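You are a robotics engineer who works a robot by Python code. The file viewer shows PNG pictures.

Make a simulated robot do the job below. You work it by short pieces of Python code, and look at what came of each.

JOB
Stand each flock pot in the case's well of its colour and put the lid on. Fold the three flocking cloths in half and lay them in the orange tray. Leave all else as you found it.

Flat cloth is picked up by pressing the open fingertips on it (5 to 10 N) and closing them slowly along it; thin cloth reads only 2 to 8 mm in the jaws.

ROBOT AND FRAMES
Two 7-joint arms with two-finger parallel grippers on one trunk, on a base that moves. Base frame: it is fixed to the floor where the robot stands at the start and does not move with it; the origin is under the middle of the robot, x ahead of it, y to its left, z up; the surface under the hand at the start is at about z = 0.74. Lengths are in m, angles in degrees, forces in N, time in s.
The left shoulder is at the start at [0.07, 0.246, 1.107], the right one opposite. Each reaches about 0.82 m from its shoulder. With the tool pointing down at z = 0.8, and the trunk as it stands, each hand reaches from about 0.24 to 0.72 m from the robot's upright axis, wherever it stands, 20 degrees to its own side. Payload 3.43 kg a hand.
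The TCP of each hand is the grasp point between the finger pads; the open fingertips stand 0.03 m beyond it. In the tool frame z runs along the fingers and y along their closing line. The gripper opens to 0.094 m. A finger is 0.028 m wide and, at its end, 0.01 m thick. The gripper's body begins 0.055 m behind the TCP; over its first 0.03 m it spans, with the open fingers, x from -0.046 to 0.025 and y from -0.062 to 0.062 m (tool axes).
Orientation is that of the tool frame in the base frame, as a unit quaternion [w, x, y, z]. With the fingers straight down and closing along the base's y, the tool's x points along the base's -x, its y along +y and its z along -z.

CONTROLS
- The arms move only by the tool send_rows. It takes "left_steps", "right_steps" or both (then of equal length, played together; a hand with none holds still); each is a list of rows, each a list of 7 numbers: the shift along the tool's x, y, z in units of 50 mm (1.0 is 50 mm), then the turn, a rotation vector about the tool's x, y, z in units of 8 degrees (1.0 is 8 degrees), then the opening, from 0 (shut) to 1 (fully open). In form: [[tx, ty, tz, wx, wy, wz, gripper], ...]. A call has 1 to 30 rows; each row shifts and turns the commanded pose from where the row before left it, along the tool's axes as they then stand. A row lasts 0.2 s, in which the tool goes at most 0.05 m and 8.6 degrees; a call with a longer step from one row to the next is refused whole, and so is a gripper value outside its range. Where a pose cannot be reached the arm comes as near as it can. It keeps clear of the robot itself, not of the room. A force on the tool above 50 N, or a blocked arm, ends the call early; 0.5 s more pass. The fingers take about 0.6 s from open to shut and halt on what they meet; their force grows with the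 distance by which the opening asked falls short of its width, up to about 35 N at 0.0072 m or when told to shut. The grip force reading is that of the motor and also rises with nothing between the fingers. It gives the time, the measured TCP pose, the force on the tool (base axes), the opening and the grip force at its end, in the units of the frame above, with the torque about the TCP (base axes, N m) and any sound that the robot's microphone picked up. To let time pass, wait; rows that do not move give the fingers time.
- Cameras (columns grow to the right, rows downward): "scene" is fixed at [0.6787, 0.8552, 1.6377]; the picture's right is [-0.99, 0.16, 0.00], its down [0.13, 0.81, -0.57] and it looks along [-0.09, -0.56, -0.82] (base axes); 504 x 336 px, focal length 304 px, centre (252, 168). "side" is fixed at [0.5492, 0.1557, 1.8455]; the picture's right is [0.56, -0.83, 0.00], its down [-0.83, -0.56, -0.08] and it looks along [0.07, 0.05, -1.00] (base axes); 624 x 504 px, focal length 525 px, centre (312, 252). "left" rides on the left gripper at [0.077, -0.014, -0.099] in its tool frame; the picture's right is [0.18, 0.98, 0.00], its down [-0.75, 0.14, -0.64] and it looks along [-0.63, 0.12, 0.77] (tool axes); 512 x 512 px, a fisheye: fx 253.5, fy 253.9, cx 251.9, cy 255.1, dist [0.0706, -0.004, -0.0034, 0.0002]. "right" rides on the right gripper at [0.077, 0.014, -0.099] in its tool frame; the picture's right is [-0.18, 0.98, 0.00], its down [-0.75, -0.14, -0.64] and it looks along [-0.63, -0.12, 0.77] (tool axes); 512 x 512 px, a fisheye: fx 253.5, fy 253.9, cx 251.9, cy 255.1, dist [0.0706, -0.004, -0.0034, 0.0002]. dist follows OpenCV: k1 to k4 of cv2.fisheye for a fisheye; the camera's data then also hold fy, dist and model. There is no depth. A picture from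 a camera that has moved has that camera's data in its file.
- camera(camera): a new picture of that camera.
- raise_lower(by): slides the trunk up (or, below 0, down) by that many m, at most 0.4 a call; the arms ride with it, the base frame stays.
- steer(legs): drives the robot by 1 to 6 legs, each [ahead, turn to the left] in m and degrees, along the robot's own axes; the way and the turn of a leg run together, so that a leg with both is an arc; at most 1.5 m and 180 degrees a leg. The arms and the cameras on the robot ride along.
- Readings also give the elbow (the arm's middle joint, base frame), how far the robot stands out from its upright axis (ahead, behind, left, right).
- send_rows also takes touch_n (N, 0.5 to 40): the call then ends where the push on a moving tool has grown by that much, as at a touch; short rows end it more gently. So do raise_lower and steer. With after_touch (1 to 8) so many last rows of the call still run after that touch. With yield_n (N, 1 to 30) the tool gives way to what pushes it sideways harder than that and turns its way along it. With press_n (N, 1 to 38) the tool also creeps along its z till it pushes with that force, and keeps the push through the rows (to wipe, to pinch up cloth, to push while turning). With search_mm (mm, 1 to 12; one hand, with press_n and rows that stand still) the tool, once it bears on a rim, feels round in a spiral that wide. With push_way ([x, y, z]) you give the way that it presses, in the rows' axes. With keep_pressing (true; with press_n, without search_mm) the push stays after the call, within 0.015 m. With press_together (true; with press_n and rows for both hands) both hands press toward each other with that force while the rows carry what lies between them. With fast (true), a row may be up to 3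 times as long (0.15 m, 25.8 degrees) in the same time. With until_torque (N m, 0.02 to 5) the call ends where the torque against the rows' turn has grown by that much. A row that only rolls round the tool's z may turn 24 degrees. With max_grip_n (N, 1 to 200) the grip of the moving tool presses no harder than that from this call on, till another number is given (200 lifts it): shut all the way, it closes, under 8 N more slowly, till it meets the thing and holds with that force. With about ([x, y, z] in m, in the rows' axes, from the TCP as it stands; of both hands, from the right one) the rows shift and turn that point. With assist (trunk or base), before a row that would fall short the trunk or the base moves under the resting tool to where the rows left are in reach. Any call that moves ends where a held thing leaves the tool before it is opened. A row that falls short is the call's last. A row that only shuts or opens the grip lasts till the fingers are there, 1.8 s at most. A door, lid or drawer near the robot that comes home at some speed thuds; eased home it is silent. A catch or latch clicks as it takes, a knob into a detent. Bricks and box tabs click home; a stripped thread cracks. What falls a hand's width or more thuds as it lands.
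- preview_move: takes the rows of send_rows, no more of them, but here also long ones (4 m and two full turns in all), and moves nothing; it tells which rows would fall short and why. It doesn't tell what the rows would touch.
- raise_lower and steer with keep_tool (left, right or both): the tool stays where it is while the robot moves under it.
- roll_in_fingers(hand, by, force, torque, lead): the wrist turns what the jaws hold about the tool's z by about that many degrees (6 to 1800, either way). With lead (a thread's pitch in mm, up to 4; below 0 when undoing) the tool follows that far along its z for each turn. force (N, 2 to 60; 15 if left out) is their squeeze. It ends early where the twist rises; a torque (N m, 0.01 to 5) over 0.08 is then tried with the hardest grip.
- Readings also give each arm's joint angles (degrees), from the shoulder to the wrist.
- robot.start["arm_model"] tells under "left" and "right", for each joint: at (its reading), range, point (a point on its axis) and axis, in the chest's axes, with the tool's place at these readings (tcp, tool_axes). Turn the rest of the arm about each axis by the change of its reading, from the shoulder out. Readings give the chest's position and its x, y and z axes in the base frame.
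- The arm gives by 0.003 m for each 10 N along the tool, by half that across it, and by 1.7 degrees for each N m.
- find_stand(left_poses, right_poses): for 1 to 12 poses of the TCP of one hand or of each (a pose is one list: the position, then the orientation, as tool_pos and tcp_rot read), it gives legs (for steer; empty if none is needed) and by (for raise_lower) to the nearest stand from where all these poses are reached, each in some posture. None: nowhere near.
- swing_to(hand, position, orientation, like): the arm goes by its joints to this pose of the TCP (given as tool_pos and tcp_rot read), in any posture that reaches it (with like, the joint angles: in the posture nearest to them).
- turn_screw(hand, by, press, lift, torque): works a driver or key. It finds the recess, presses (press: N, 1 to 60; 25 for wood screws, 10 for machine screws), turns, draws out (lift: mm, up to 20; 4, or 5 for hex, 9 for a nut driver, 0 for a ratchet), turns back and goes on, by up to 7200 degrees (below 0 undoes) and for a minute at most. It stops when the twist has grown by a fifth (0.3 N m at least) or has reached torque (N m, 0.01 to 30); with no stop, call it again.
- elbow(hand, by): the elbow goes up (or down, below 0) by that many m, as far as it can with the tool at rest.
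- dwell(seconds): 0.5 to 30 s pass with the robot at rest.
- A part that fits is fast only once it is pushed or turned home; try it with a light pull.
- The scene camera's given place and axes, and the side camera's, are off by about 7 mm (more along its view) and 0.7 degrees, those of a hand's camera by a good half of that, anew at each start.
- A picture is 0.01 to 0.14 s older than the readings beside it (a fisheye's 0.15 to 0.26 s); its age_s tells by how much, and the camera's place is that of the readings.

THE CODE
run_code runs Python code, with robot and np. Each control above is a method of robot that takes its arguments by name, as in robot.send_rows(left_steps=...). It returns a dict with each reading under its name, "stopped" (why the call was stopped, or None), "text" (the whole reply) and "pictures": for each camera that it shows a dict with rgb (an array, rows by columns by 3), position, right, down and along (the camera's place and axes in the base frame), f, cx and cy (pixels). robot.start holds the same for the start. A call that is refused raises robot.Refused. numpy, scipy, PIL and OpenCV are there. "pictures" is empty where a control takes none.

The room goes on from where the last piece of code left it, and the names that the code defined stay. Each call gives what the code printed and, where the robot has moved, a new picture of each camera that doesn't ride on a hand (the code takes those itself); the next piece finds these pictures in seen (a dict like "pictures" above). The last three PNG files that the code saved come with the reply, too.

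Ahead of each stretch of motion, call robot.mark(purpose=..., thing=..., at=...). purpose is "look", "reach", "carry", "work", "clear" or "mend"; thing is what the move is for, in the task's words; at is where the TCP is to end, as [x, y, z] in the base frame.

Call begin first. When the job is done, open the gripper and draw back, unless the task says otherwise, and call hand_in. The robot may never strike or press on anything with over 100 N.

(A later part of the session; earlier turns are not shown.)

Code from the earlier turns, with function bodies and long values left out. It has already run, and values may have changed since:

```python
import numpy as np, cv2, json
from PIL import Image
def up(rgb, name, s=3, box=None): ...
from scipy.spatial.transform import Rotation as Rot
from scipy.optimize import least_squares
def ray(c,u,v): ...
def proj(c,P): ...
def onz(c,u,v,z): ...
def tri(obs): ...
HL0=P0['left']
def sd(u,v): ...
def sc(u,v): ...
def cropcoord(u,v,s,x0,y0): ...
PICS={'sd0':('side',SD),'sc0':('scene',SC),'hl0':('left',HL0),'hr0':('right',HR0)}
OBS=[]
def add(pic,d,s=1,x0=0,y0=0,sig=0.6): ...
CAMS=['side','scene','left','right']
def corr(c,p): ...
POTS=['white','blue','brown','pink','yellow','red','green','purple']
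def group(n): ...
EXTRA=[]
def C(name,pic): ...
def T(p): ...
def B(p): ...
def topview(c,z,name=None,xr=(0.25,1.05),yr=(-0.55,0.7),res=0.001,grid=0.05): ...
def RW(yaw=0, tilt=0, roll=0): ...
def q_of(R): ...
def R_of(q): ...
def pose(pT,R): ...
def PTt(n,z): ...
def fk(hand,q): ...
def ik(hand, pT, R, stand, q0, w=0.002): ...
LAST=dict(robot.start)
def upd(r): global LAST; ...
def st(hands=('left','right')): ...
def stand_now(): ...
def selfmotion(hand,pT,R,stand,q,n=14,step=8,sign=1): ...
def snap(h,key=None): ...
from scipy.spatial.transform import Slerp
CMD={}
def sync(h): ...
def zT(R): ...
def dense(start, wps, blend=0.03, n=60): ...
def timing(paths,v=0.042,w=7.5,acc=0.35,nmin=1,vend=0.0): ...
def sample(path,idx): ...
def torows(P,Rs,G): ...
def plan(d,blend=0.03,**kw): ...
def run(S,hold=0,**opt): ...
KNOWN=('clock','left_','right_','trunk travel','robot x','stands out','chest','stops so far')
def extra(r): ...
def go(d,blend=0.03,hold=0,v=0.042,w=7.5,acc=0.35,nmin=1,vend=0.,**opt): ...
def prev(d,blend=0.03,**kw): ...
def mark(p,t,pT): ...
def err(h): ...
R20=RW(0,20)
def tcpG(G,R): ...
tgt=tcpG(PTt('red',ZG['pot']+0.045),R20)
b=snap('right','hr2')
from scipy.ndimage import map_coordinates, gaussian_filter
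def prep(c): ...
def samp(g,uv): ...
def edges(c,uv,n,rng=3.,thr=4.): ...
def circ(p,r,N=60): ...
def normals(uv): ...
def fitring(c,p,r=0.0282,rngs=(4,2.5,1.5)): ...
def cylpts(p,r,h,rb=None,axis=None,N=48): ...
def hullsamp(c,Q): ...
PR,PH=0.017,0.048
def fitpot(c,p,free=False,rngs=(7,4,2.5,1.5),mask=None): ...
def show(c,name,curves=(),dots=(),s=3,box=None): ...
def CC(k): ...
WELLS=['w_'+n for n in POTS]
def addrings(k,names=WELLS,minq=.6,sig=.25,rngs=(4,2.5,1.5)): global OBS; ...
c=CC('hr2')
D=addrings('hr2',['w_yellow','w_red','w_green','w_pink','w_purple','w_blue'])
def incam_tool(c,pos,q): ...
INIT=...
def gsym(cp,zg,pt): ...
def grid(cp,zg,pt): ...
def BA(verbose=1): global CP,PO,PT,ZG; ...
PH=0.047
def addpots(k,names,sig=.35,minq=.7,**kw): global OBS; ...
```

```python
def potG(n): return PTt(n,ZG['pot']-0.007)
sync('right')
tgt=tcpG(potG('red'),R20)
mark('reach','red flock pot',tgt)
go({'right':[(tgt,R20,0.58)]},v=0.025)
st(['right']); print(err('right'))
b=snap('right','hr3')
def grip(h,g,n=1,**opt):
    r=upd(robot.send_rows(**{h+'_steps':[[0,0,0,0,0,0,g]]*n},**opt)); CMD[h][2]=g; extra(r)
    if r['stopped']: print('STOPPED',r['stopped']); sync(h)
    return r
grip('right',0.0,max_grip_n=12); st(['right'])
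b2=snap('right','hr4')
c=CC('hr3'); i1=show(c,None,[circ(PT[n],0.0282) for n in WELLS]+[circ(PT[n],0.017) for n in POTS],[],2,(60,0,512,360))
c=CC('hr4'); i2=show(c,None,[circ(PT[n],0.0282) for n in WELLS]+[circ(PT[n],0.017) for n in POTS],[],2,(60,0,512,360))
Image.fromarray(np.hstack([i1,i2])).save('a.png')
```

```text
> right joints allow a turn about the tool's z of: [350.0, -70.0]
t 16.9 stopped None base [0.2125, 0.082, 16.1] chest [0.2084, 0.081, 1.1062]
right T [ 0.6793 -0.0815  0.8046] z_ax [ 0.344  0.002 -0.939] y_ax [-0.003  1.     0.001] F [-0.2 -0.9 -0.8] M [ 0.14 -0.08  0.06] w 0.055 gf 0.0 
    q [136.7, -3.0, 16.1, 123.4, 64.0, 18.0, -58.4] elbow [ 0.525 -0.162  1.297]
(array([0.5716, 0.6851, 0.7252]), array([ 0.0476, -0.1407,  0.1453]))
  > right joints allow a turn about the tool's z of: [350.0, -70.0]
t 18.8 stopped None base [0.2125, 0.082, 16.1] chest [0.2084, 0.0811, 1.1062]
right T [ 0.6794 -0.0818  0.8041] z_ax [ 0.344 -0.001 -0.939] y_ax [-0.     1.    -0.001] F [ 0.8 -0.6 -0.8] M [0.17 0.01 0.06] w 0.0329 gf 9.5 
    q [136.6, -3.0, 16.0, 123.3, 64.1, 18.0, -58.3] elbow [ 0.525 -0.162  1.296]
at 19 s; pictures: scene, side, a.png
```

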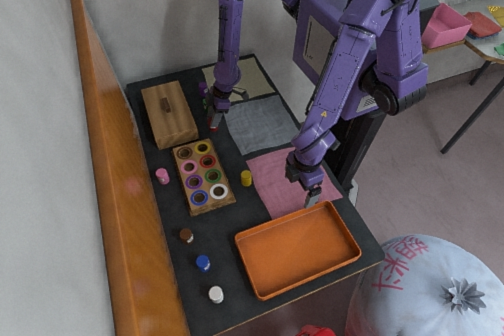

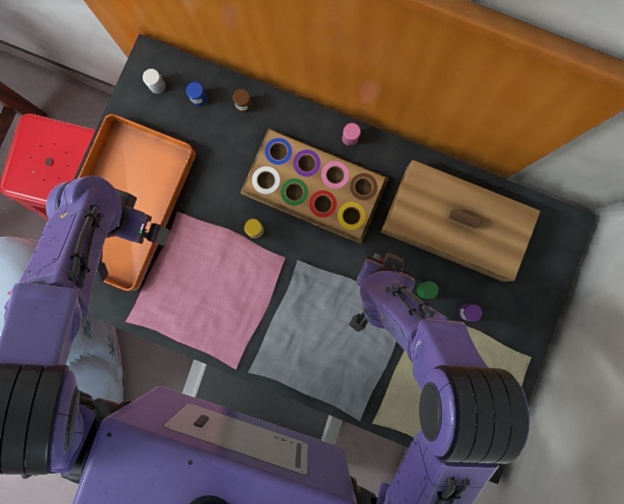

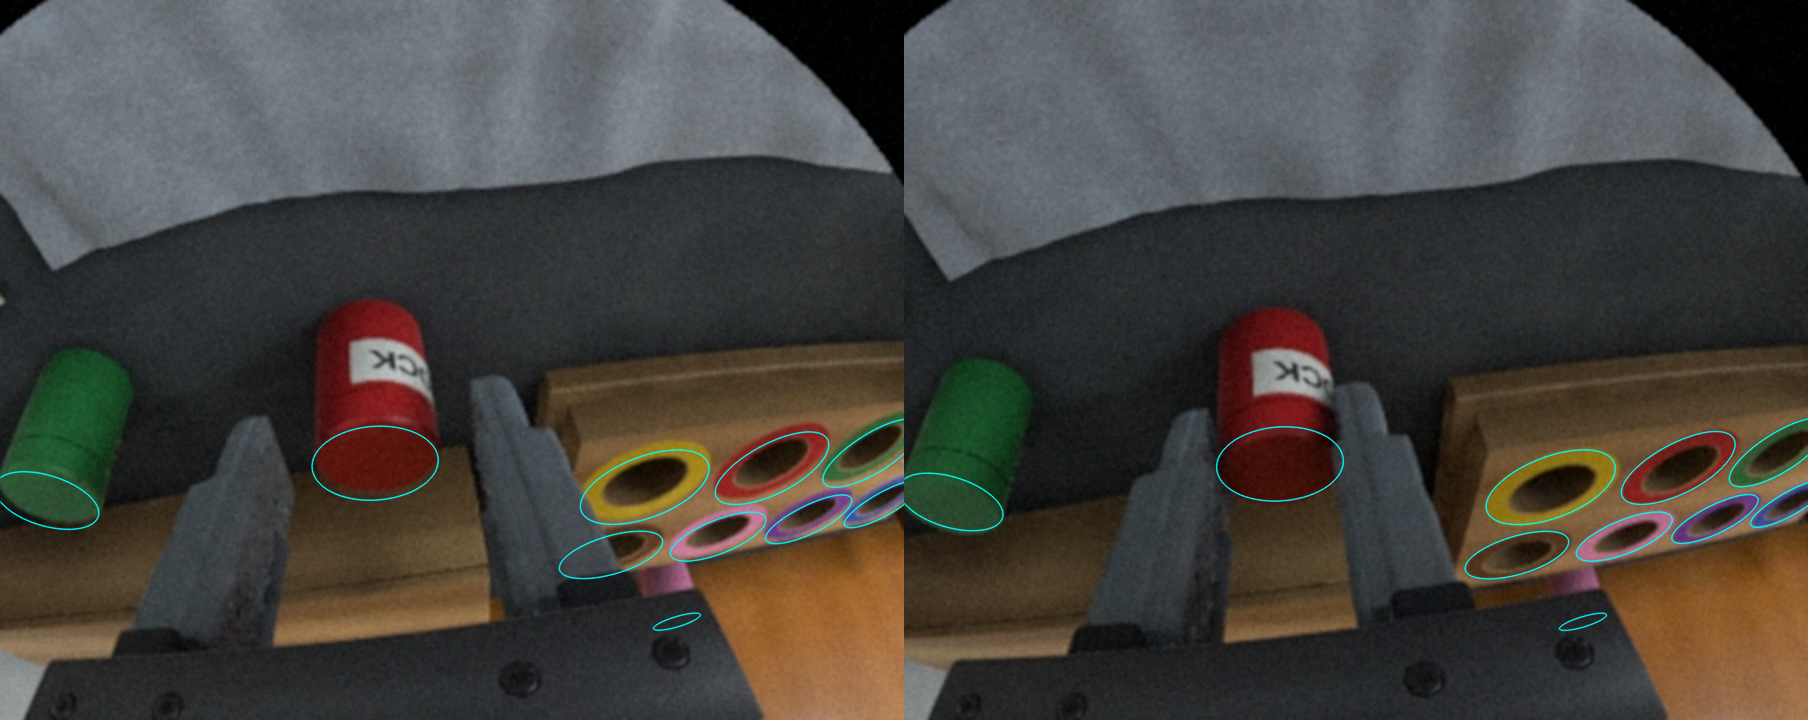

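```python
import time
del PICS['hr3']
def snap(h,key=None,wait=0.45):
    if wait: time.sleep(wait)
    p=robot.camera(camera=h)['pictures'][h]
    if key: PICS[key]=(h,p)
    return p
def tcp(h): return T(LAST[h+'_tool_pos'])
def Rm(h): return R_of(LAST[h+'_tcp_rot'])
addrings('hr4',['w_yellow','w_red','w_brown','w_pink','w_purple'],rngs=(2.5,2,1.5)); addpots('hr4',['green'],free=True,rngs=(3,2,1.5))
f=fitpot(CC('hr4'),PT['red'],rngs=(3,2,1.5)); print('red in hand',T(f[0]),T(f[0]-PT['red'])*1000,f[1:3])
OFF=T(f[0])-tcp('right')   # pot top centre minus TCP
print(OFF)
sync('right')
p0=tcp('right'); hov=PTt('w_red',ZG['well']+PH+0.008)-OFF
mark('carry','red flock pot',hov-[0,0,0.03])
zc=p0[2]+0.055
go({'right':[([p0[0],p0[1],zc],R20),([hov[0],hov[1],zc],),(hov,)]},blend=[0.025,0.018])
st(['right']); print(err('right'))
snap('right','hr5'); c=CC('hr5')
ptop=B(tcp('right')+OFF)
f=fitpot(c,ptop,rngs=(3,2,1.5)); print('pot',T(f[0]),T(f[0]-ptop)*1000,f[1:3])
D=addrings('hr5',['w_yellow','w_green','w_white','w_red','w_blue'],rngs=(2.5,2,1.5))
show(c,'a.png',[circ(PT[n],0.0282) for n in WELLS]+[circ(ptop,PR),circ(ptop-[0,0,PH],PR),circ(PT['w_red'],PR)],D+[f[3]],3.5,(50,60,512,360));
```

```text
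hr4 w_yellow [0.3 0.9] 29.1 1.0
hr4 w_red [-0.2  1.2] 28.7 1.0
hr4 w_brown [0.2 1.1] 28.6 0.88
hr4 w_pink [-0.   1.1] 29.0 0.85
hr4 w_purple [-0.6  1.1] 28.3 0.78
hr4 green [ 1.6 -1.9] [0.0174 0.0483] 0.96
red in hand [ 0.6874 -0.082   0.7892] [0.7891 0.1664 0.0023] (array([0.0174, 0.047 ]), np.float64(0.8085106382978723))
[ 0.0079 -0.0002 -0.0149]
  > right joints allow a turn about the tool's z of: [70.0, -60.0]
t 20.8 stopped None base [0.2124, 0.082, 16.1] chest [0.2086, 0.0809, 1.1068]
right T [0.7493 0.0837 0.8404] z_ax [ 0.341 -0.001 -0.94 ] y_ax [ 0.002  1.    -0.   ] F [-0.3 -0.8 -0.6] M [ 0.13 -0.08  0.06] w 0.0329 gf 9.7 
    q [126.3, -11.2, 33.2, 91.2, 107.4, 40.2, -107.8] elbow [ 0.544 -0.112  1.253]
(array([0.5683, 0.3225, 0.1519]), array([-0.0027,  0.0911, -0.0951]))
pot [0.7578 0.0834 0.8255] [ 0.5226 -0.117   0.0017] (array([0.0171, 0.0487]), np.float64(0.8020833333333334))
hr5 w_red [ 0.7 -0.1] 28.3 0.25
hr5 w_blue [0.3 1.5] 28.4 0.25
at 21 s; pictures: scene, side, a.png
```

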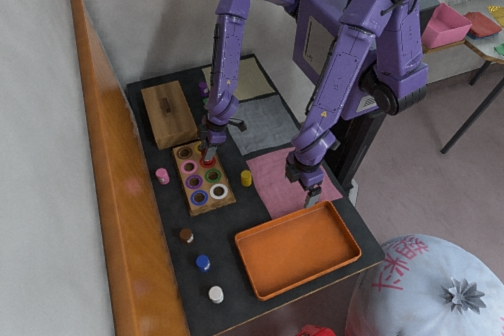

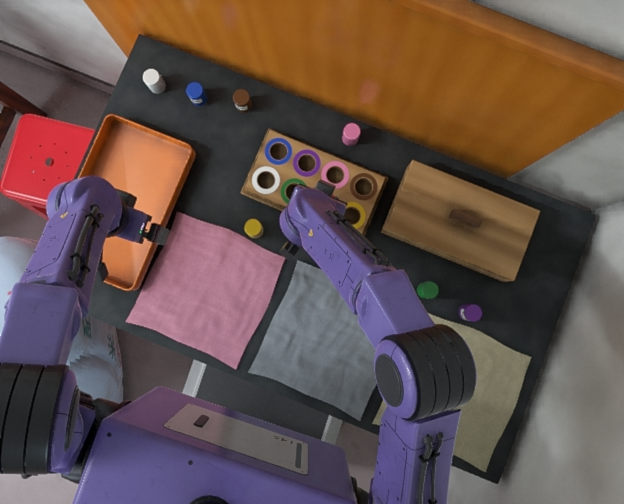

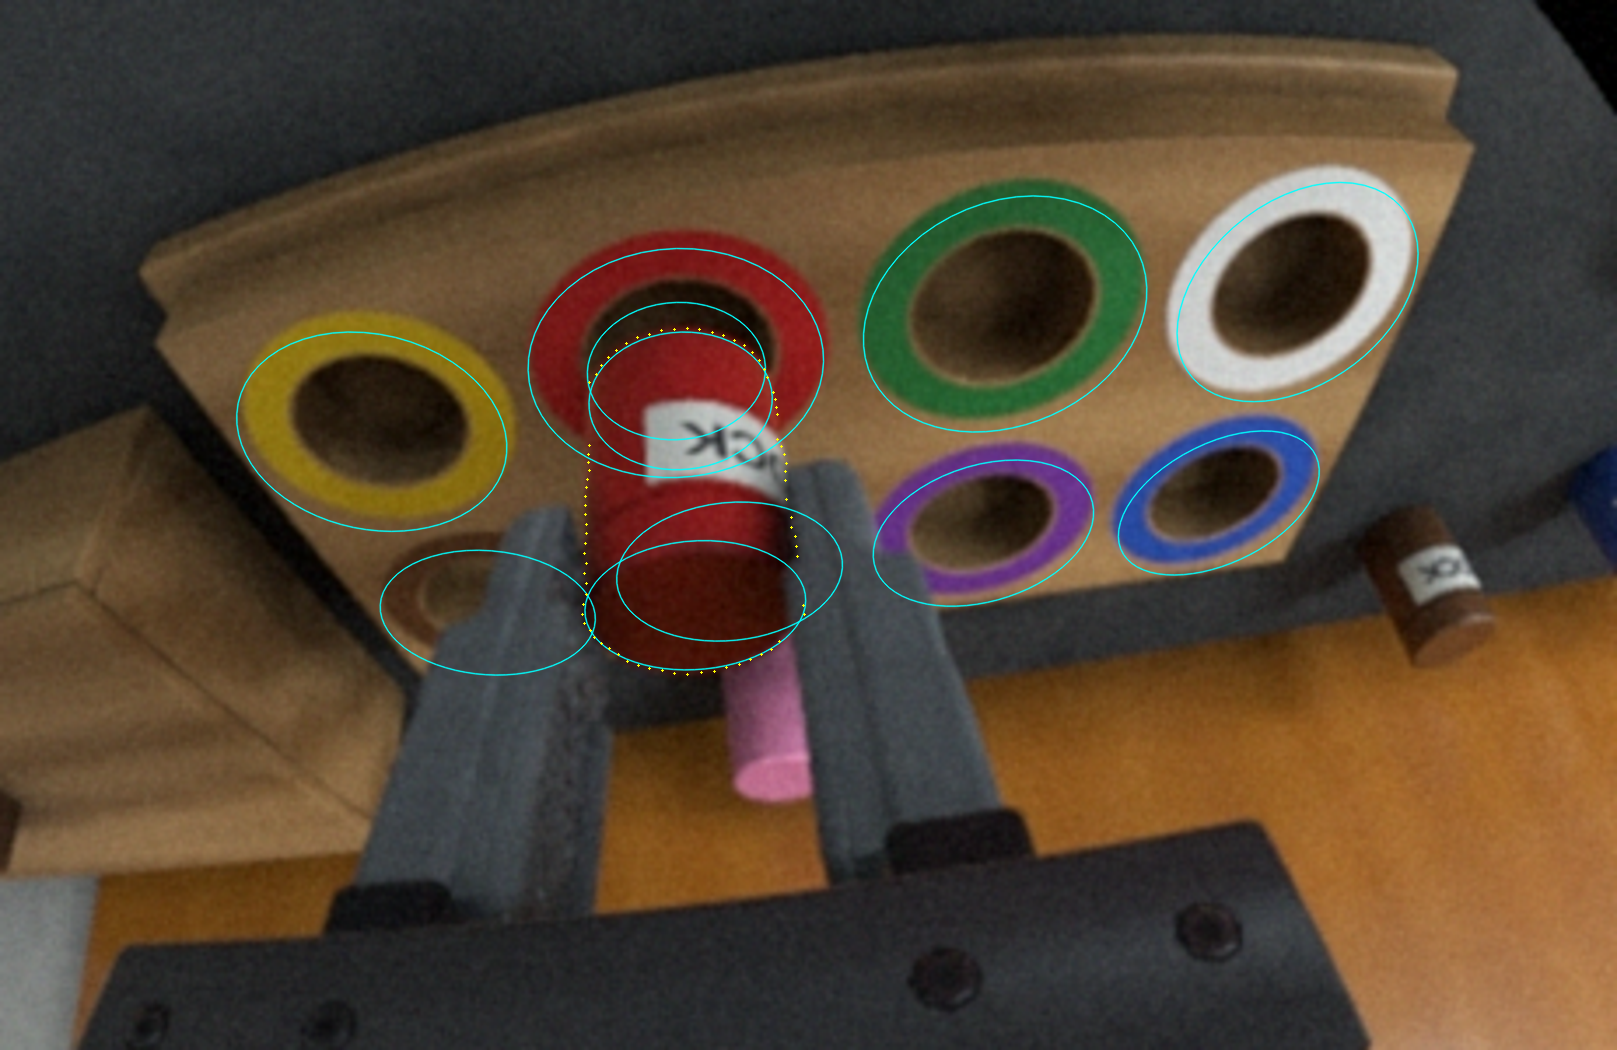

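```python
o=PICS['hr5'][1]
p=snap('right','hr6'); print(o['age_s'],p['age_s'],o['position'],p['position'])
c=CC('hr6')
D=addrings('hr6',['w_yellow','w_green','w_white','w_blue','w_purple'],rngs=(7,4,2,1.5),minq=2)
show(c,'a.png',[circ(PT[n],0.0282) for n in WELLS]+[circ(ptop,PR),circ(ptop-[0,0,PH],PR),circ(PT['w_red'],PR)],D,3.5,(50,60,512,360));
```

```text
0.23 0.23 [0.6103 0.2242 0.9077] [0.6103 0.2242 0.9077]
hr6 w_yellow [ 5.  -1.6] 28.1 0.3
hr6 w_green [-3.7 -1. ] 27.8 1.0
hr6 w_white [-3.5 -3.1] 28.1 1.0
hr6 w_blue [1.6 3.3] 27.0 0.43
hr6 w_purple [-6.  -0.9] 27.8 0.87
at 21 s; pictures: a.png
```

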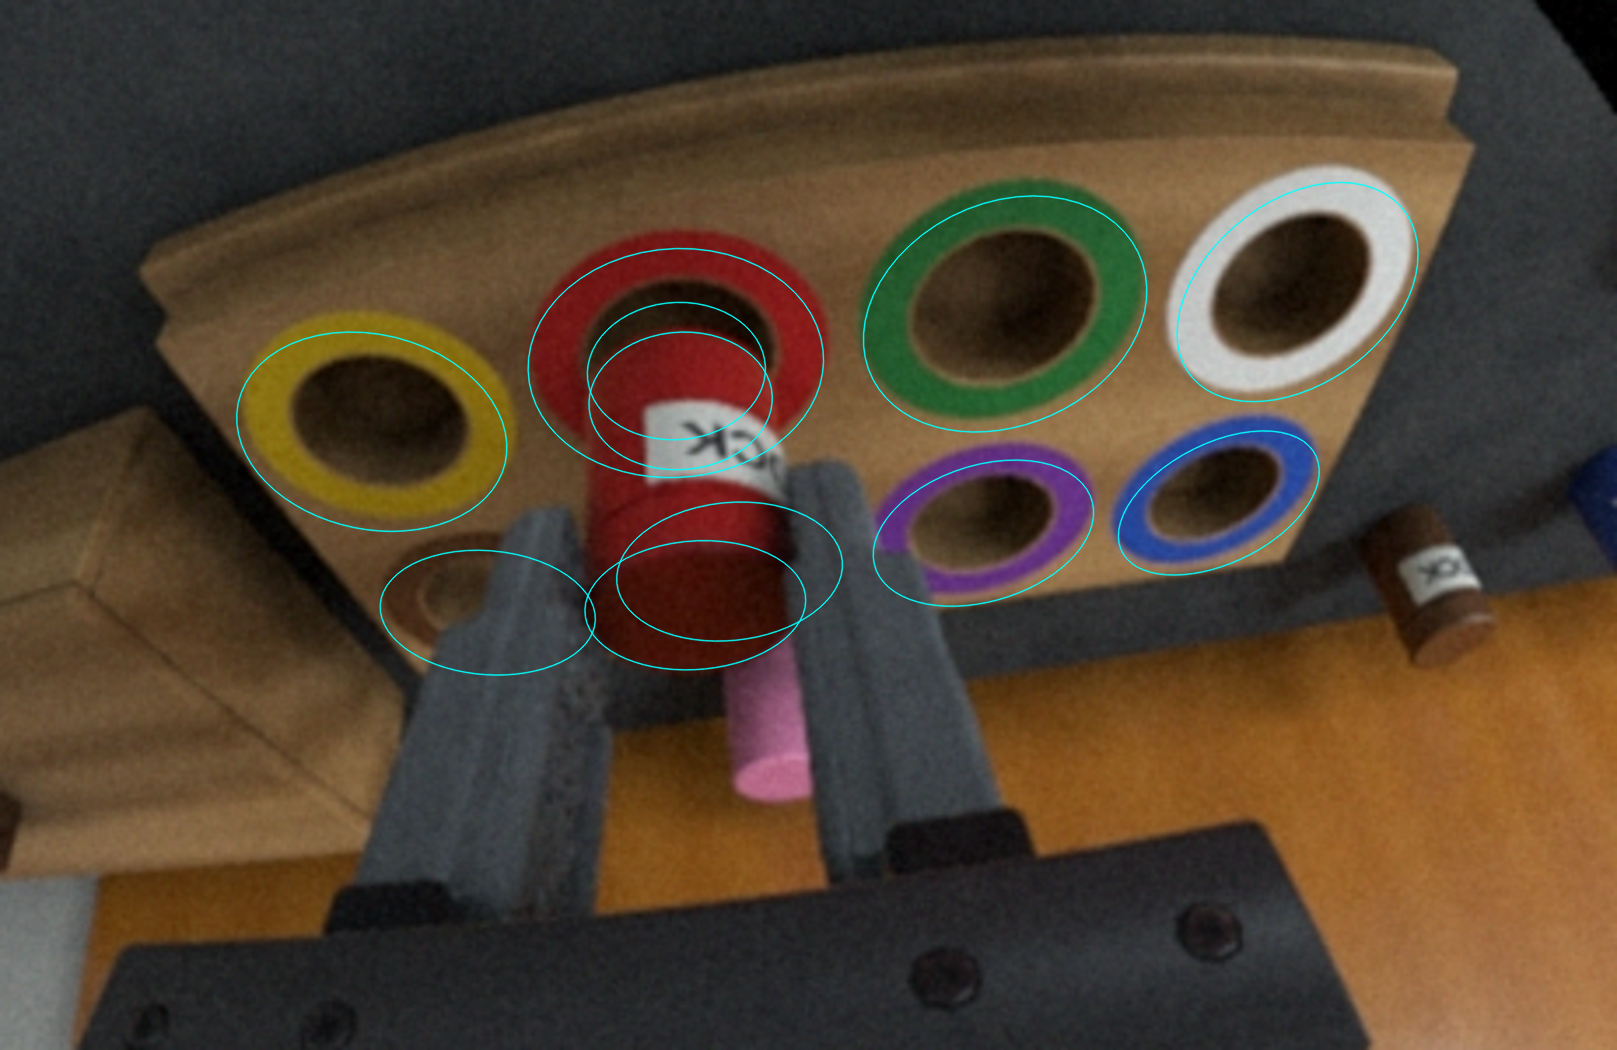

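```python
upd(robot.dwell(seconds=0.5)); st(['right'])
del PICS['hr6']
def snap(h,key=None):
    p=robot.camera(camera=h)['pictures'][h]
    if key: PICS[key]=(h,p)
    return p
p=snap('right','hr5'); c=CC('hr5')
D=addrings('hr5',['w_yellow','w_green','w_white','w_blue','w_purple','w_red'],rngs=(3,2,1.5),minq=.6)
ptop=B(tcp('right')+OFF)
f=fitpot(c,ptop,rngs=(3,2,1.5)); print('pot',T(f[0]),T(f[0]-ptop)*1000,f[1:3])
show(c,'a.png',[circ(PT[n],0.0282) for n in WELLS]+[circ(ptop,PR),circ(ptop-[0,0,PH],PR),circ(PT['w_red'],PR)],D,3.5,(50,60,512,360));
```

```text
t 21.3 stopped None base [0.2124, 0.082, 16.1] chest [0.2085, 0.0809, 1.1067]
right T [0.7492 0.0836 0.8404] z_ax [ 0.342 -0.    -0.94 ] y_ax [-0.     1.    -0.001] F [-0.1 -1.4 -0.9] M [ 0.21 -0.04  0.09] w 0.0329 gf 9.8 
    q [126.3, -11.2, 33.2, 91.3, 107.3, 39.9, -107.6] elbow [ 0.544 -0.112  1.253]
hr5 w_yellow [-0.  -0.6] 29.1 1.0
hr5 w_green [-0.1 -0.1] 28.9 1.0
hr5 w_white [0.  0.3] 29.2 1.0
hr5 w_blue [-0.1  0.1] 28.7 1.0
hr5 w_purple [-0.1  0. ] 28.8 0.78
hr5 w_red [ 0.1 -0.2] 29.1 0.87
pot [0.7578 0.0834 0.8255] [0.6755 0.0194 0.0019] (array([0.0171, 0.0486]), np.float64(0.75))
at 21 s; pictures: scene, side, a.png
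```

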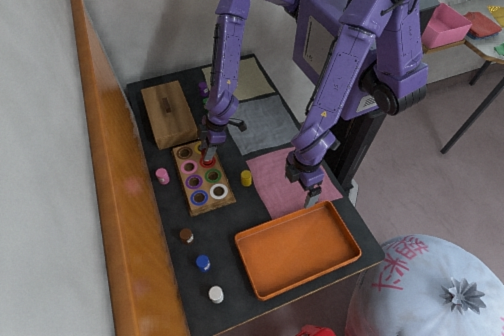

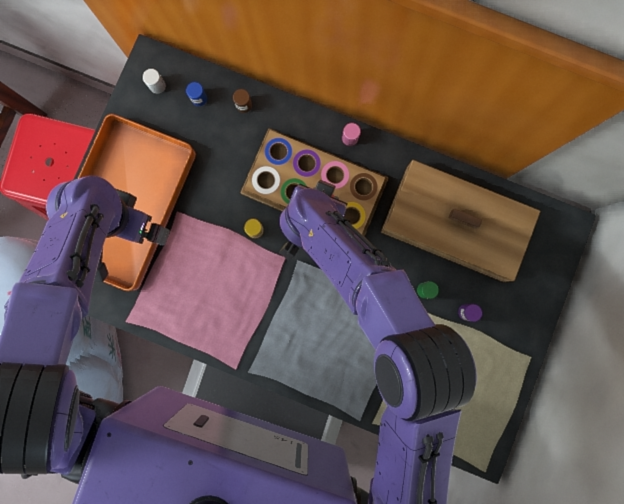

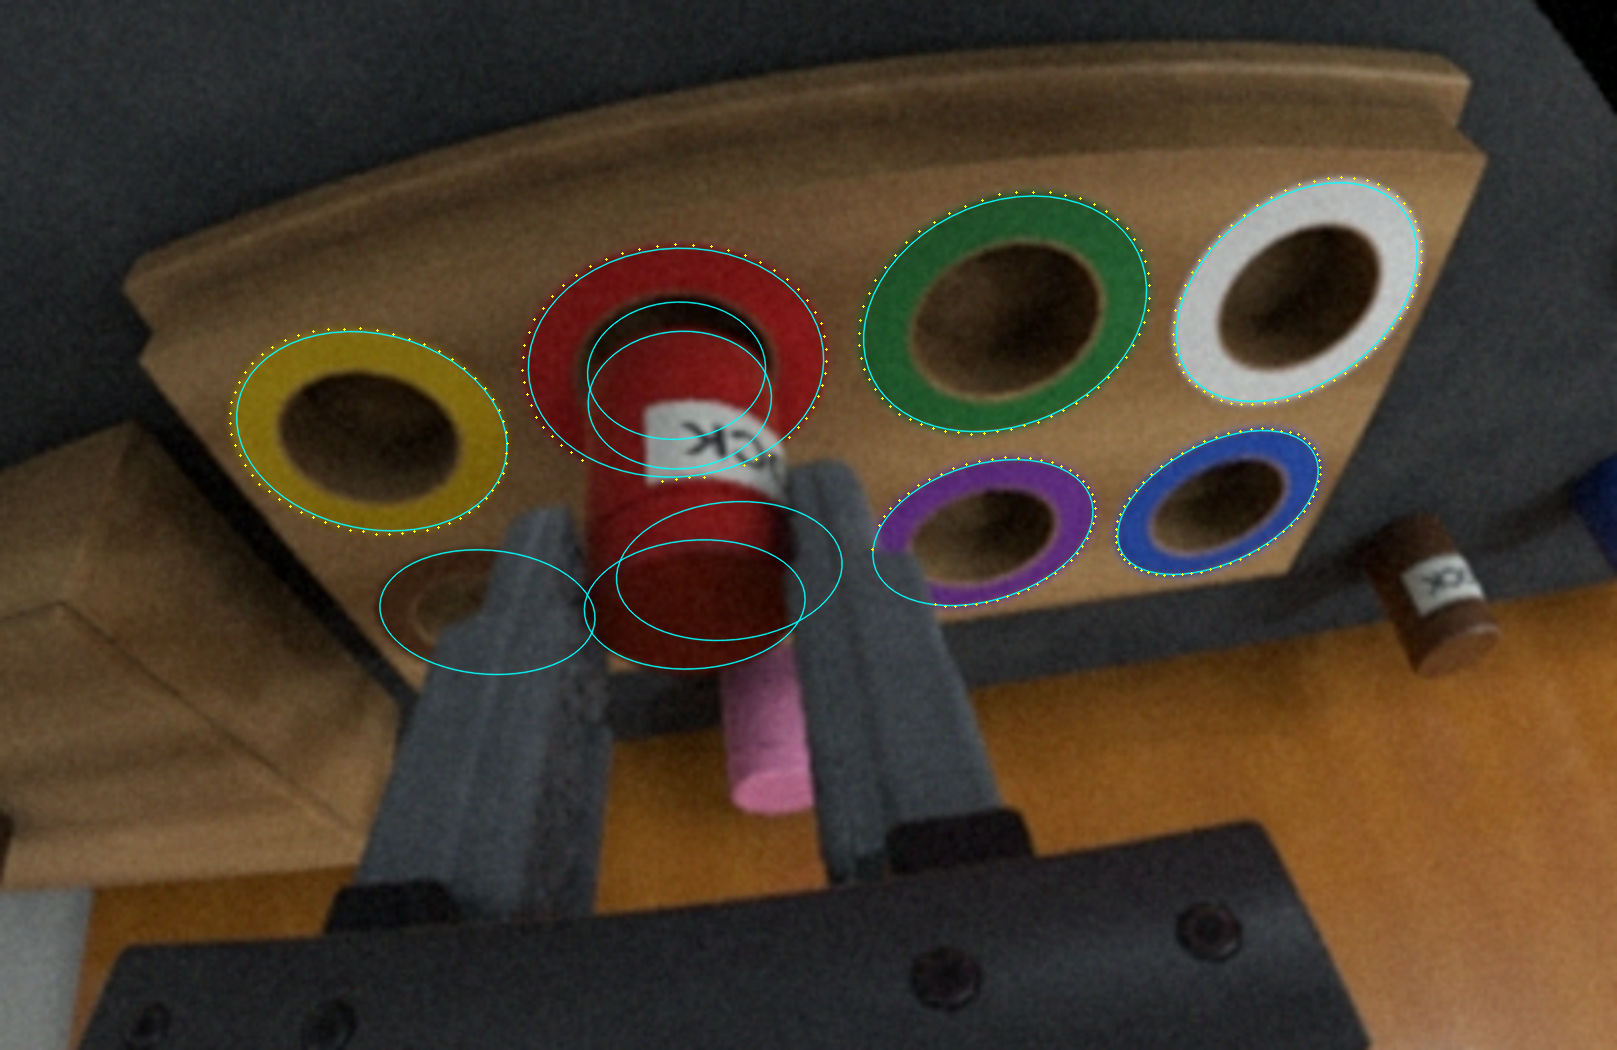

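```python
OBS=[o for o in OBS if o[0]!='hr2']
BA(1)
for k,n in (('hr4','green'),('hr0','green'),('hr0','red'),('hl1','yellow')):
    f=fitpot(CC(k),PT[n],free=True,rngs=(3,2,1.5)); print(k,n,T(f[0]),f[1:3])
c=CC('hr5')
f=fitpot(c,ptop,free=[1,1,.003,.0003,.003],rngs=(3,2,1.5)); print('pot',T(f[0]),f[1:3])
for n in ['w_yellow','w_green','w_white','w_blue']:
    g=fitring(c,PT[n],r=.0178,rngs=(2,1.5,1.5)); print(n,T(g[0]),g[1:3])
```

```text
cost 43.5 345 {'well': 0.7709, 'pot': 0.7899, 'cloth': 0.7452, 'lid': 0.8022} [0.0014 0.0014 0.0017 0.0021]
side [8.3 2.  1. ] [ 0.06  0.31 -0.17]
scene [-0.3  7.4 -2.6] [-0.47  0.59  0.27]
left [ 1.8 -2.3 -6.3] [-0.2   0.1   0.16]
right [ 1.1 -1.5  5. ] [-0.13  0.21  0.25]
hl0 [-0.1  0.1  0.2] [-0.    0.01 -0.  ]
hr0 [-0.1  0.2 -0.5] [-0.02  0.02 -0.  ]
hl1 [-0.1  0.  -0.1] [ 0.   -0.01 -0.  ]
hr4 [ 0.1 -0.2  0.2] [-0.   -0.01  0.07]
hr5 [ 0.2 -0.2 -0.1] [ 0.01  0.03 -0.01]
blue [0.8671 0.4186 0.7899] [0.0017 0.0014 0.0014]
brown [0.8914 0.324  0.7899] [0.0017 0.0014 0.0014]
green [ 0.675  -0.1838  0.79  ] [0.0014 0.0007 0.0014]
lidFL [ 0.9042 -0.0513  0.8022] [0.0018 0.001  0.0021]
lidFR [ 0.9064 -0.3275  0.8022] [0.002  0.0014 0.0021]
lidNL [ 0.7546 -0.0516  0.8022] [0.0024 0.0021 0.0021]
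lidNR [ 0.7557 -0.3291  0.8023] [0.0017 0.0013 0.002 ]
pink [0.915  0.0861 0.7899] [0.0016 0.0008 0.0014]
purple [ 0.6659 -0.2806  0.7899] [0.0015 0.0011 0.0014]
red [ 0.6857 -0.0818  0.7899] [0.0013 0.0006 0.0014]
w_blue [0.8217 0.2114 0.7709] [0.0013 0.0007 0.0014]
w_brown [0.8217 0.0193 0.7709] [0.0014 0.0005 0.0014]
w_green [0.7557 0.1474 0.7709] [0.0012 0.0005 0.0014]
w_pink [0.8217 0.0833 0.7709] [0.0013 0.0005 0.0014]
w_purple [0.8217 0.1474 0.7709] [0.0013 0.0006 0.0014]
w_red [0.7557 0.0834 0.7709] [0.0012 0.0005 0.0014]
w_white [0.7557 0.2114 0.771 ] [0.0012 0.0006 0.0014]
w_yellow [0.7557 0.0193 0.7709] [0.0013 0.0005 0.0014]
white [0.8598 0.5122 0.7899] [0.0017 0.0015 0.0014]
yellow [0.6531 0.1945 0.7899] [0.0012 0.0006 0.0014]
hr4 green [ 0.6758 -0.1847  0.79  ] (array([0.0172, 0.0477]), np.float64(0.9473684210526315))
hr0 green [ 0.6743 -0.1835  0.79  ] (array([0.0171, 0.0464]), np.float64(1.0))
hr0 red [ 0.6852 -0.0818  0.7899] (array([0.0172, 0.0467]), np.float64(0.9682539682539683))
hl1 yellow [0.653  0.1949 0.7899] (array([0.0171, 0.0471]), np.float64(1.0))
pot [0.7568 0.0835 0.8259] (array([0.017 , 0.0482]), np.float64(0.75))
w_yellow [0.7558 0.0191 0.7709] (np.float64(0.018574896794312575), np.float64(1.0))
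w_green [0.7556 0.1472 0.7709] (np.float64(0.017889759932643755), np.float64(0.9666666666666667))
w_white [0.7562 0.2111 0.771 ] (np.float64(0.018773340843025548), np.float64(1.0))
w_blue [0.8218 0.2107 0.7709] (np.float64(0.017876896417776435), np.float64(0.8666666666666667))
at 21 s; pictures: none, as the robot has not moved
```

```python
PH=0.048
sync('right'); p0=tcp('right'); d=T(PT['w_red'])-T(f[0]); d[2]=0; print(d)
mark('carry','red flock pot',p0+d-[0,0,0.032])
go({'right':[(p0+d-[0,0,0.004],R20),(p0+d-[0,0,0.034],)]},blend=0.001,v=0.005,acc=1,touch_n=4,hold=1)
st(['right']); print('went down',p0[2]-tcp('right')[2])
snap('right','hr7'); c=CC('hr7')
show(c,'a.png',[circ(PT[n],0.0288) for n in WELLS],[],3.5,(50,60,512,360));
```

```text
[-0.0011 -0.0002  0.    ]
STOPPED stopped in row 8 (right hand): the force on the tool changed by as much as was asked; the commanded pose now lies on the row's line, as far along as the tool got
  > right joints allow a turn about the tool's z of: [100.0, -70.0]
  > stopped in row 8 (right hand): the force on the tool changed by as much as was asked; the commanded pose now lies on the row's line, as far along as the tool got
t 23.4 stopped stopped in row 8 (right hand): the force on the tool changed by as much as was asked; the commanded pose now lies on the row's line, as far along as the tool got base [0.2125, 0.082, 16.1] chest [0.2083, 0.0809, 1.1069]
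right T [0.7488 0.0836 0.8159] z_ax [ 0.344 -0.001 -0.939] y_ax [-0.     1.    -0.001] F [ 0.5 -0.4 -1.2] M [ 0.1  -0.05  0.05] w 0.0329 gf 9.7 
    q [122.3, -11.4, 32.7, 89.9, 102.5, 39.2, -103.8] elbow [ 0.553 -0.11   1.236]
went down 0.024500000000000077
at 23 s; pictures: scene, side, a.png
```

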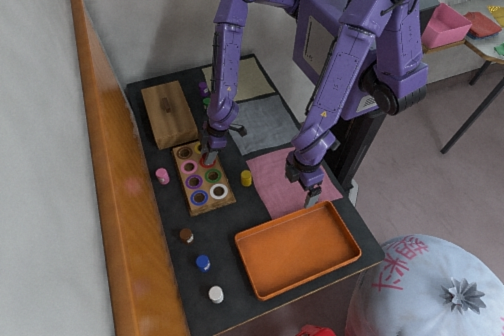

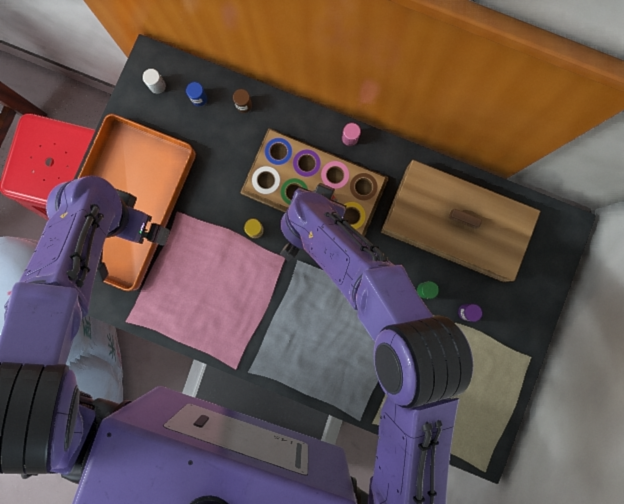

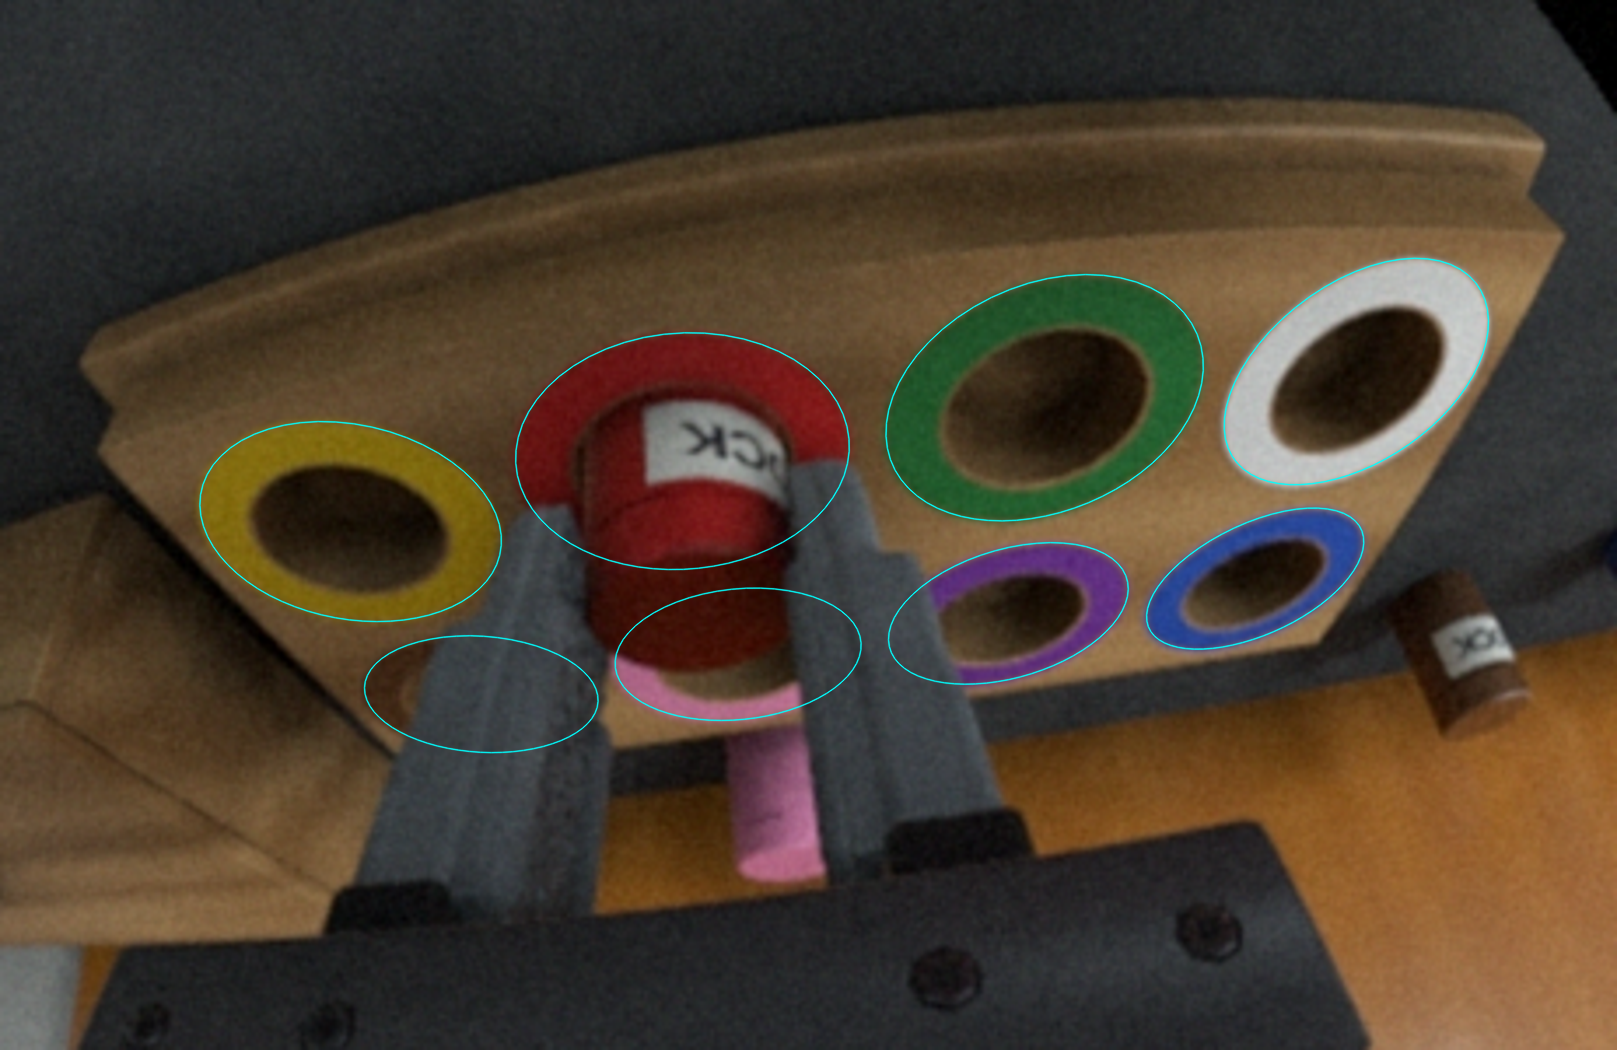

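```python
st(['right'])
print('pot top at touch',tcp('right')+OFF)
sync('right'); p0=tcp('right')
mark('clear','red flock pot',p0+[0,0,0.04])
grip('right',0.48)
hov=tcpG(PTt('green',ZG['pot']+0.03),R20)
mark('reach','green flock pot',hov)
zc=0.875
go({'right':[([p0[0]-0.005,p0[1],zc],R20,0.48),([0.69,-0.03,zc+0.005],R20,0.55),([hov[0]-0.003,hov[1],zc-0.005],R20,0.6),(hov,R20,0.6)]},blend=[0.035,0.05,0.025],hold=2)
st(['right']); print(err('right'))
snap('right','hr8'); c=CC('hr8')
D=addpots('hr8',['green','purple'],rngs=(4,2,1.5))
show(c,'a.png',[circ(PT[n],0.0288) for n in WELLS]+[circ(PT[n],PR) for n in POTS],D,3,(0,0,512,360));
```

```text
t 23.4 stopped stopped in row 8 (right hand): the force on the tool changed by as much as was asked; the commanded pose now lies on the row's line, as far along as the tool got base [0.2125, 0.082, 16.1] chest [0.2083, 0.0809, 1.1069]
right T [0.7488 0.0836 0.8159] z_ax [ 0.344 -0.001 -0.939] y_ax [-0.     1.    -0.001] F [ 0.5 -0.4 -1.2] M [ 0.1  -0.05  0.05] w 0.0329 gf 9.7 
    q [122.3, -11.4, 32.7, 89.9, 102.5, 39.2, -103.8] elbow [ 0.553 -0.11   1.236]
pot top at touch [0.7568 0.0835 0.801 ]
  > right joints allow a turn about the tool's z of: [100.0, -70.0]
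  > right joints allow a turn about the tool's z of: [300.0, -240.0]
t 26.9 stopped None base [0.2124, 0.082, 16.1] chest [0.2087, 0.0809, 1.1067]
right T [ 0.6661 -0.184   0.8421] z_ax [ 0.344 -0.005 -0.939] y_ax [ 0.002  1.    -0.004] F [ 0.1 -0.1 -1.1] M [ 0.05 -0.05  0.02] w 0.057 gf 0.1 
    q [147.4, 18.4, 4.6, 133.3, 61.8, 20.7, -79.2] elbow [ 0.489 -0.278  1.323]
(array([-1.027 , -0.2057,  0.6011]), array([-0.2496, -0.1111, -0.1386]))
hr8 green [ 0.3 -0.4] [0.0171 0.0465] 0.94
hr8 purple [ 0.4 -0.2] [0.0171 0.0471] 0.98
at 27 s; pictures: scene, side, a.png
```

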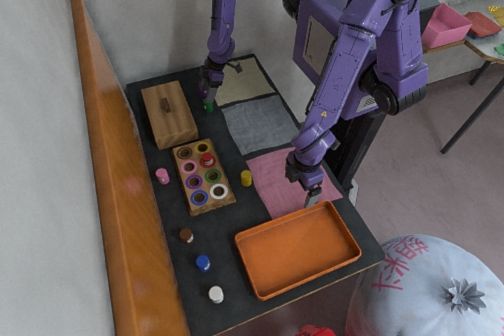

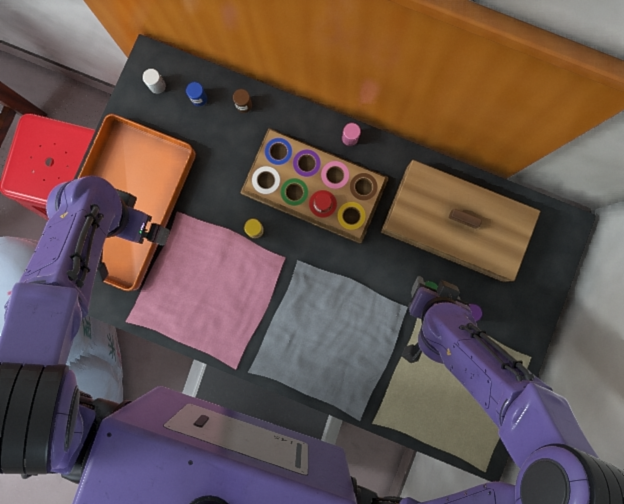

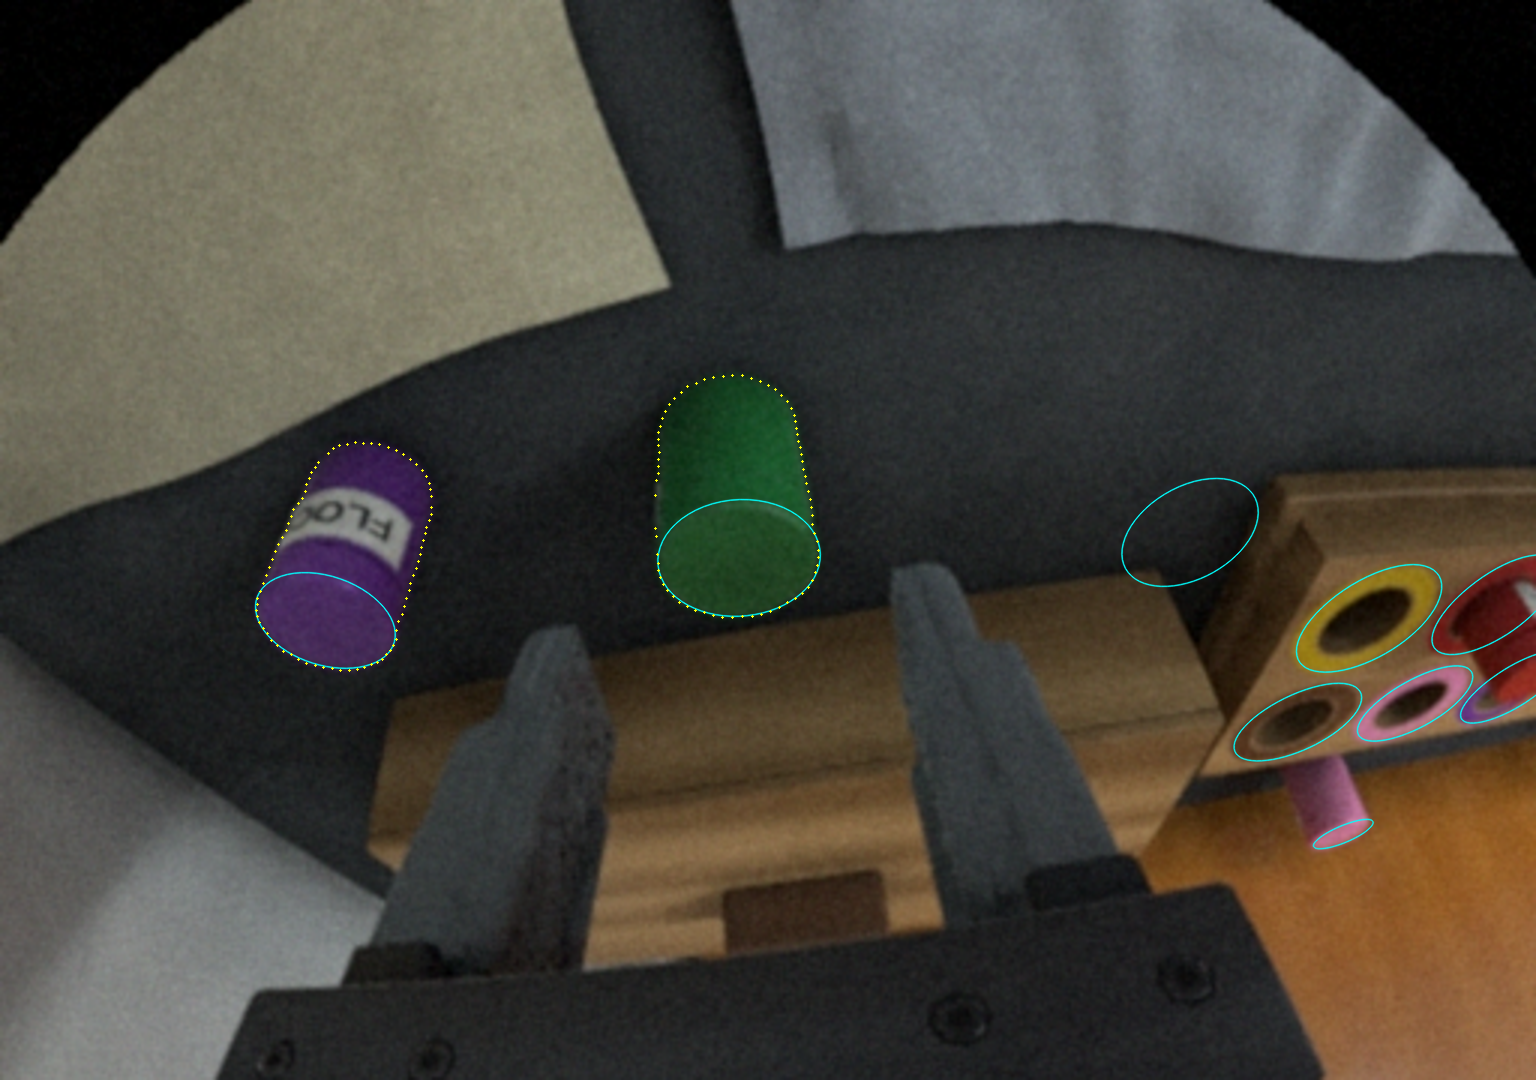

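```python
PH=0.0475
CNT=[10]
def key(h):
    CNT[0]+=1; return 'h'+h[0]+str(CNT[0])
HELD={}
def pick(h,n,R,pos=None):
    sync(h); P=PT[n] if pos is None else pos
    G=T(P).copy(); G[2]=ZG['pot']-0.007; tgt=tcpG(G,R)
    mark('reach',n+' flock pot',tgt)
    go({h:[(tgt,R,0.55)]},v=0.025)
    grip(h,0.0,max_grip_n=12)
    k=key(h); snap(h,k); c=CC(k)
    f=fitpot(c,P,rngs=(3,2,1.5)); print(n,'in hand',(T(f[0]-P)*1000).round(1),f[1],round(f[2],2),'w',LAST[h+'_gripper_width'],'gf',LAST[h+'_finger_force'])
    HELD[h]=T(f[0])-tcp(h); print('OFF',HELD[h])
    return 0.030<LAST[h+'_gripper_width']<0.036
def carry(h,n,R,via=(),lift=0.072):
    sync(h); p0=tcp(h); OFF=HELD[h]
    hov=PTt('w_'+n,ZG['well']+PH+0.008)-OFF
    mark('carry',n+' flock pot',hov-[0,0,0.026])
    zc=p0[2]+lift
    W=[([p0[0],p0[1],zc],R)]+[([v[0],v[1],zc],R) for v in via]+[([hov[0],hov[1],zc],R),(hov,R)]
    go({h:W},blend=[0.025]+[0.04]*len(via)+[0.016],hold=2)
    st([h])
    return lineup(h,n)
PLACED=['red']
def lineup(h,n):
    k=key(h); snap(h,k); c=CC(k); ptop=B(tcp(h)+HELD[h])
    f=fitpot(c,ptop,rngs=(3,2,1.5)); print('pot vs reckoned',(T(f[0]-ptop)*1000).round(1),f[1],round(f[2],2))
    ds=[];ws=[];D=[f[3]]
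    for w in WELLS:
        g=fitring(c,PT[w],r=.0289,rngs=(3,2,1.5))
        if g is None or g[2]<.5 or abs(g[1]-.0289)>.0008: continue
        dist=np.linalg.norm(PT[w]-PT['w_'+n]); print(' ',w,(T(g[0]-PT[w])*1000).round(1)[:2],round(g[1]*1000,1),round(g[2],2))
        ds.append(T(g[0]-PT[w])); ws.append(g[2]**2/(dist+.05)**2); D.append(g[3])
    dw=np.average(ds,axis=0,weights=ws) if ds else np.zeros(3)
    d=T(PT['w_'+n])+dw-T((f[0]+ptop)/2); d[2]=0; print('correction mm',(d*1000).round(1))
    show(c,'a.png',[circ(PT[w],0.0289) for w in WELLS]+[circ(ptop,PR),circ(ptop-[0,0,PH],PR)],D,3,(0,30,512,360))
    return d
if pick('right','green',R20,fitpot(CC('hr8'),PT['green'],rngs=(3,2,1.5))[0]):
    dcor=carry('right','green',R20,via=[(0.70,0.0)])
```

```text
> right joints allow a turn about the tool's z of: [300.0, -230.0]
  > right joints allow a turn about the tool's z of: [300.0, -230.0]
green in hand [-0.6  0.2  0. ] [0.0172 0.0467] 0.77 w 0.0329 gf 10.0
OFF [ 0.0079  0.     -0.0142]
  > right joints allow a turn about the tool's z of: [160.0, -60.0]
t 33.0 stopped None base [0.2124, 0.082, 16.1] chest [0.2083, 0.0811, 1.1066]
right T [0.7461 0.1482 0.8404] z_ax [ 0.339  0.001 -0.941] y_ax [-0.004  1.    -0.001] F [ 0.5 -0.1 -1.2] M [0.04 0.01 0.04] w 0.0329 gf 10.1 
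    q [117.4, -13.6, 42.3, 79.4, 98.1, 53.1, -109.8] elbow [ 0.557 -0.095  1.215]
pot vs reckoned [-0. -0. -0.] [0.017  0.0475] 0.79
  w_white [-1. -0.] 28.9 1.0
  w_blue [-1.1 -0.1] 28.5 0.77
  w_brown [-1.6  0.3] 28.7 1.0
  w_yellow [-1.3  0.7] 28.8 0.98
  w_red [-1.2  0.4] 28.7 0.77
  w_green [-1.1  0.2] 28.7 0.8
correction mm [ 0.6 -0.6  0. ]
at 33 s; pictures: scene, side, a.png
```

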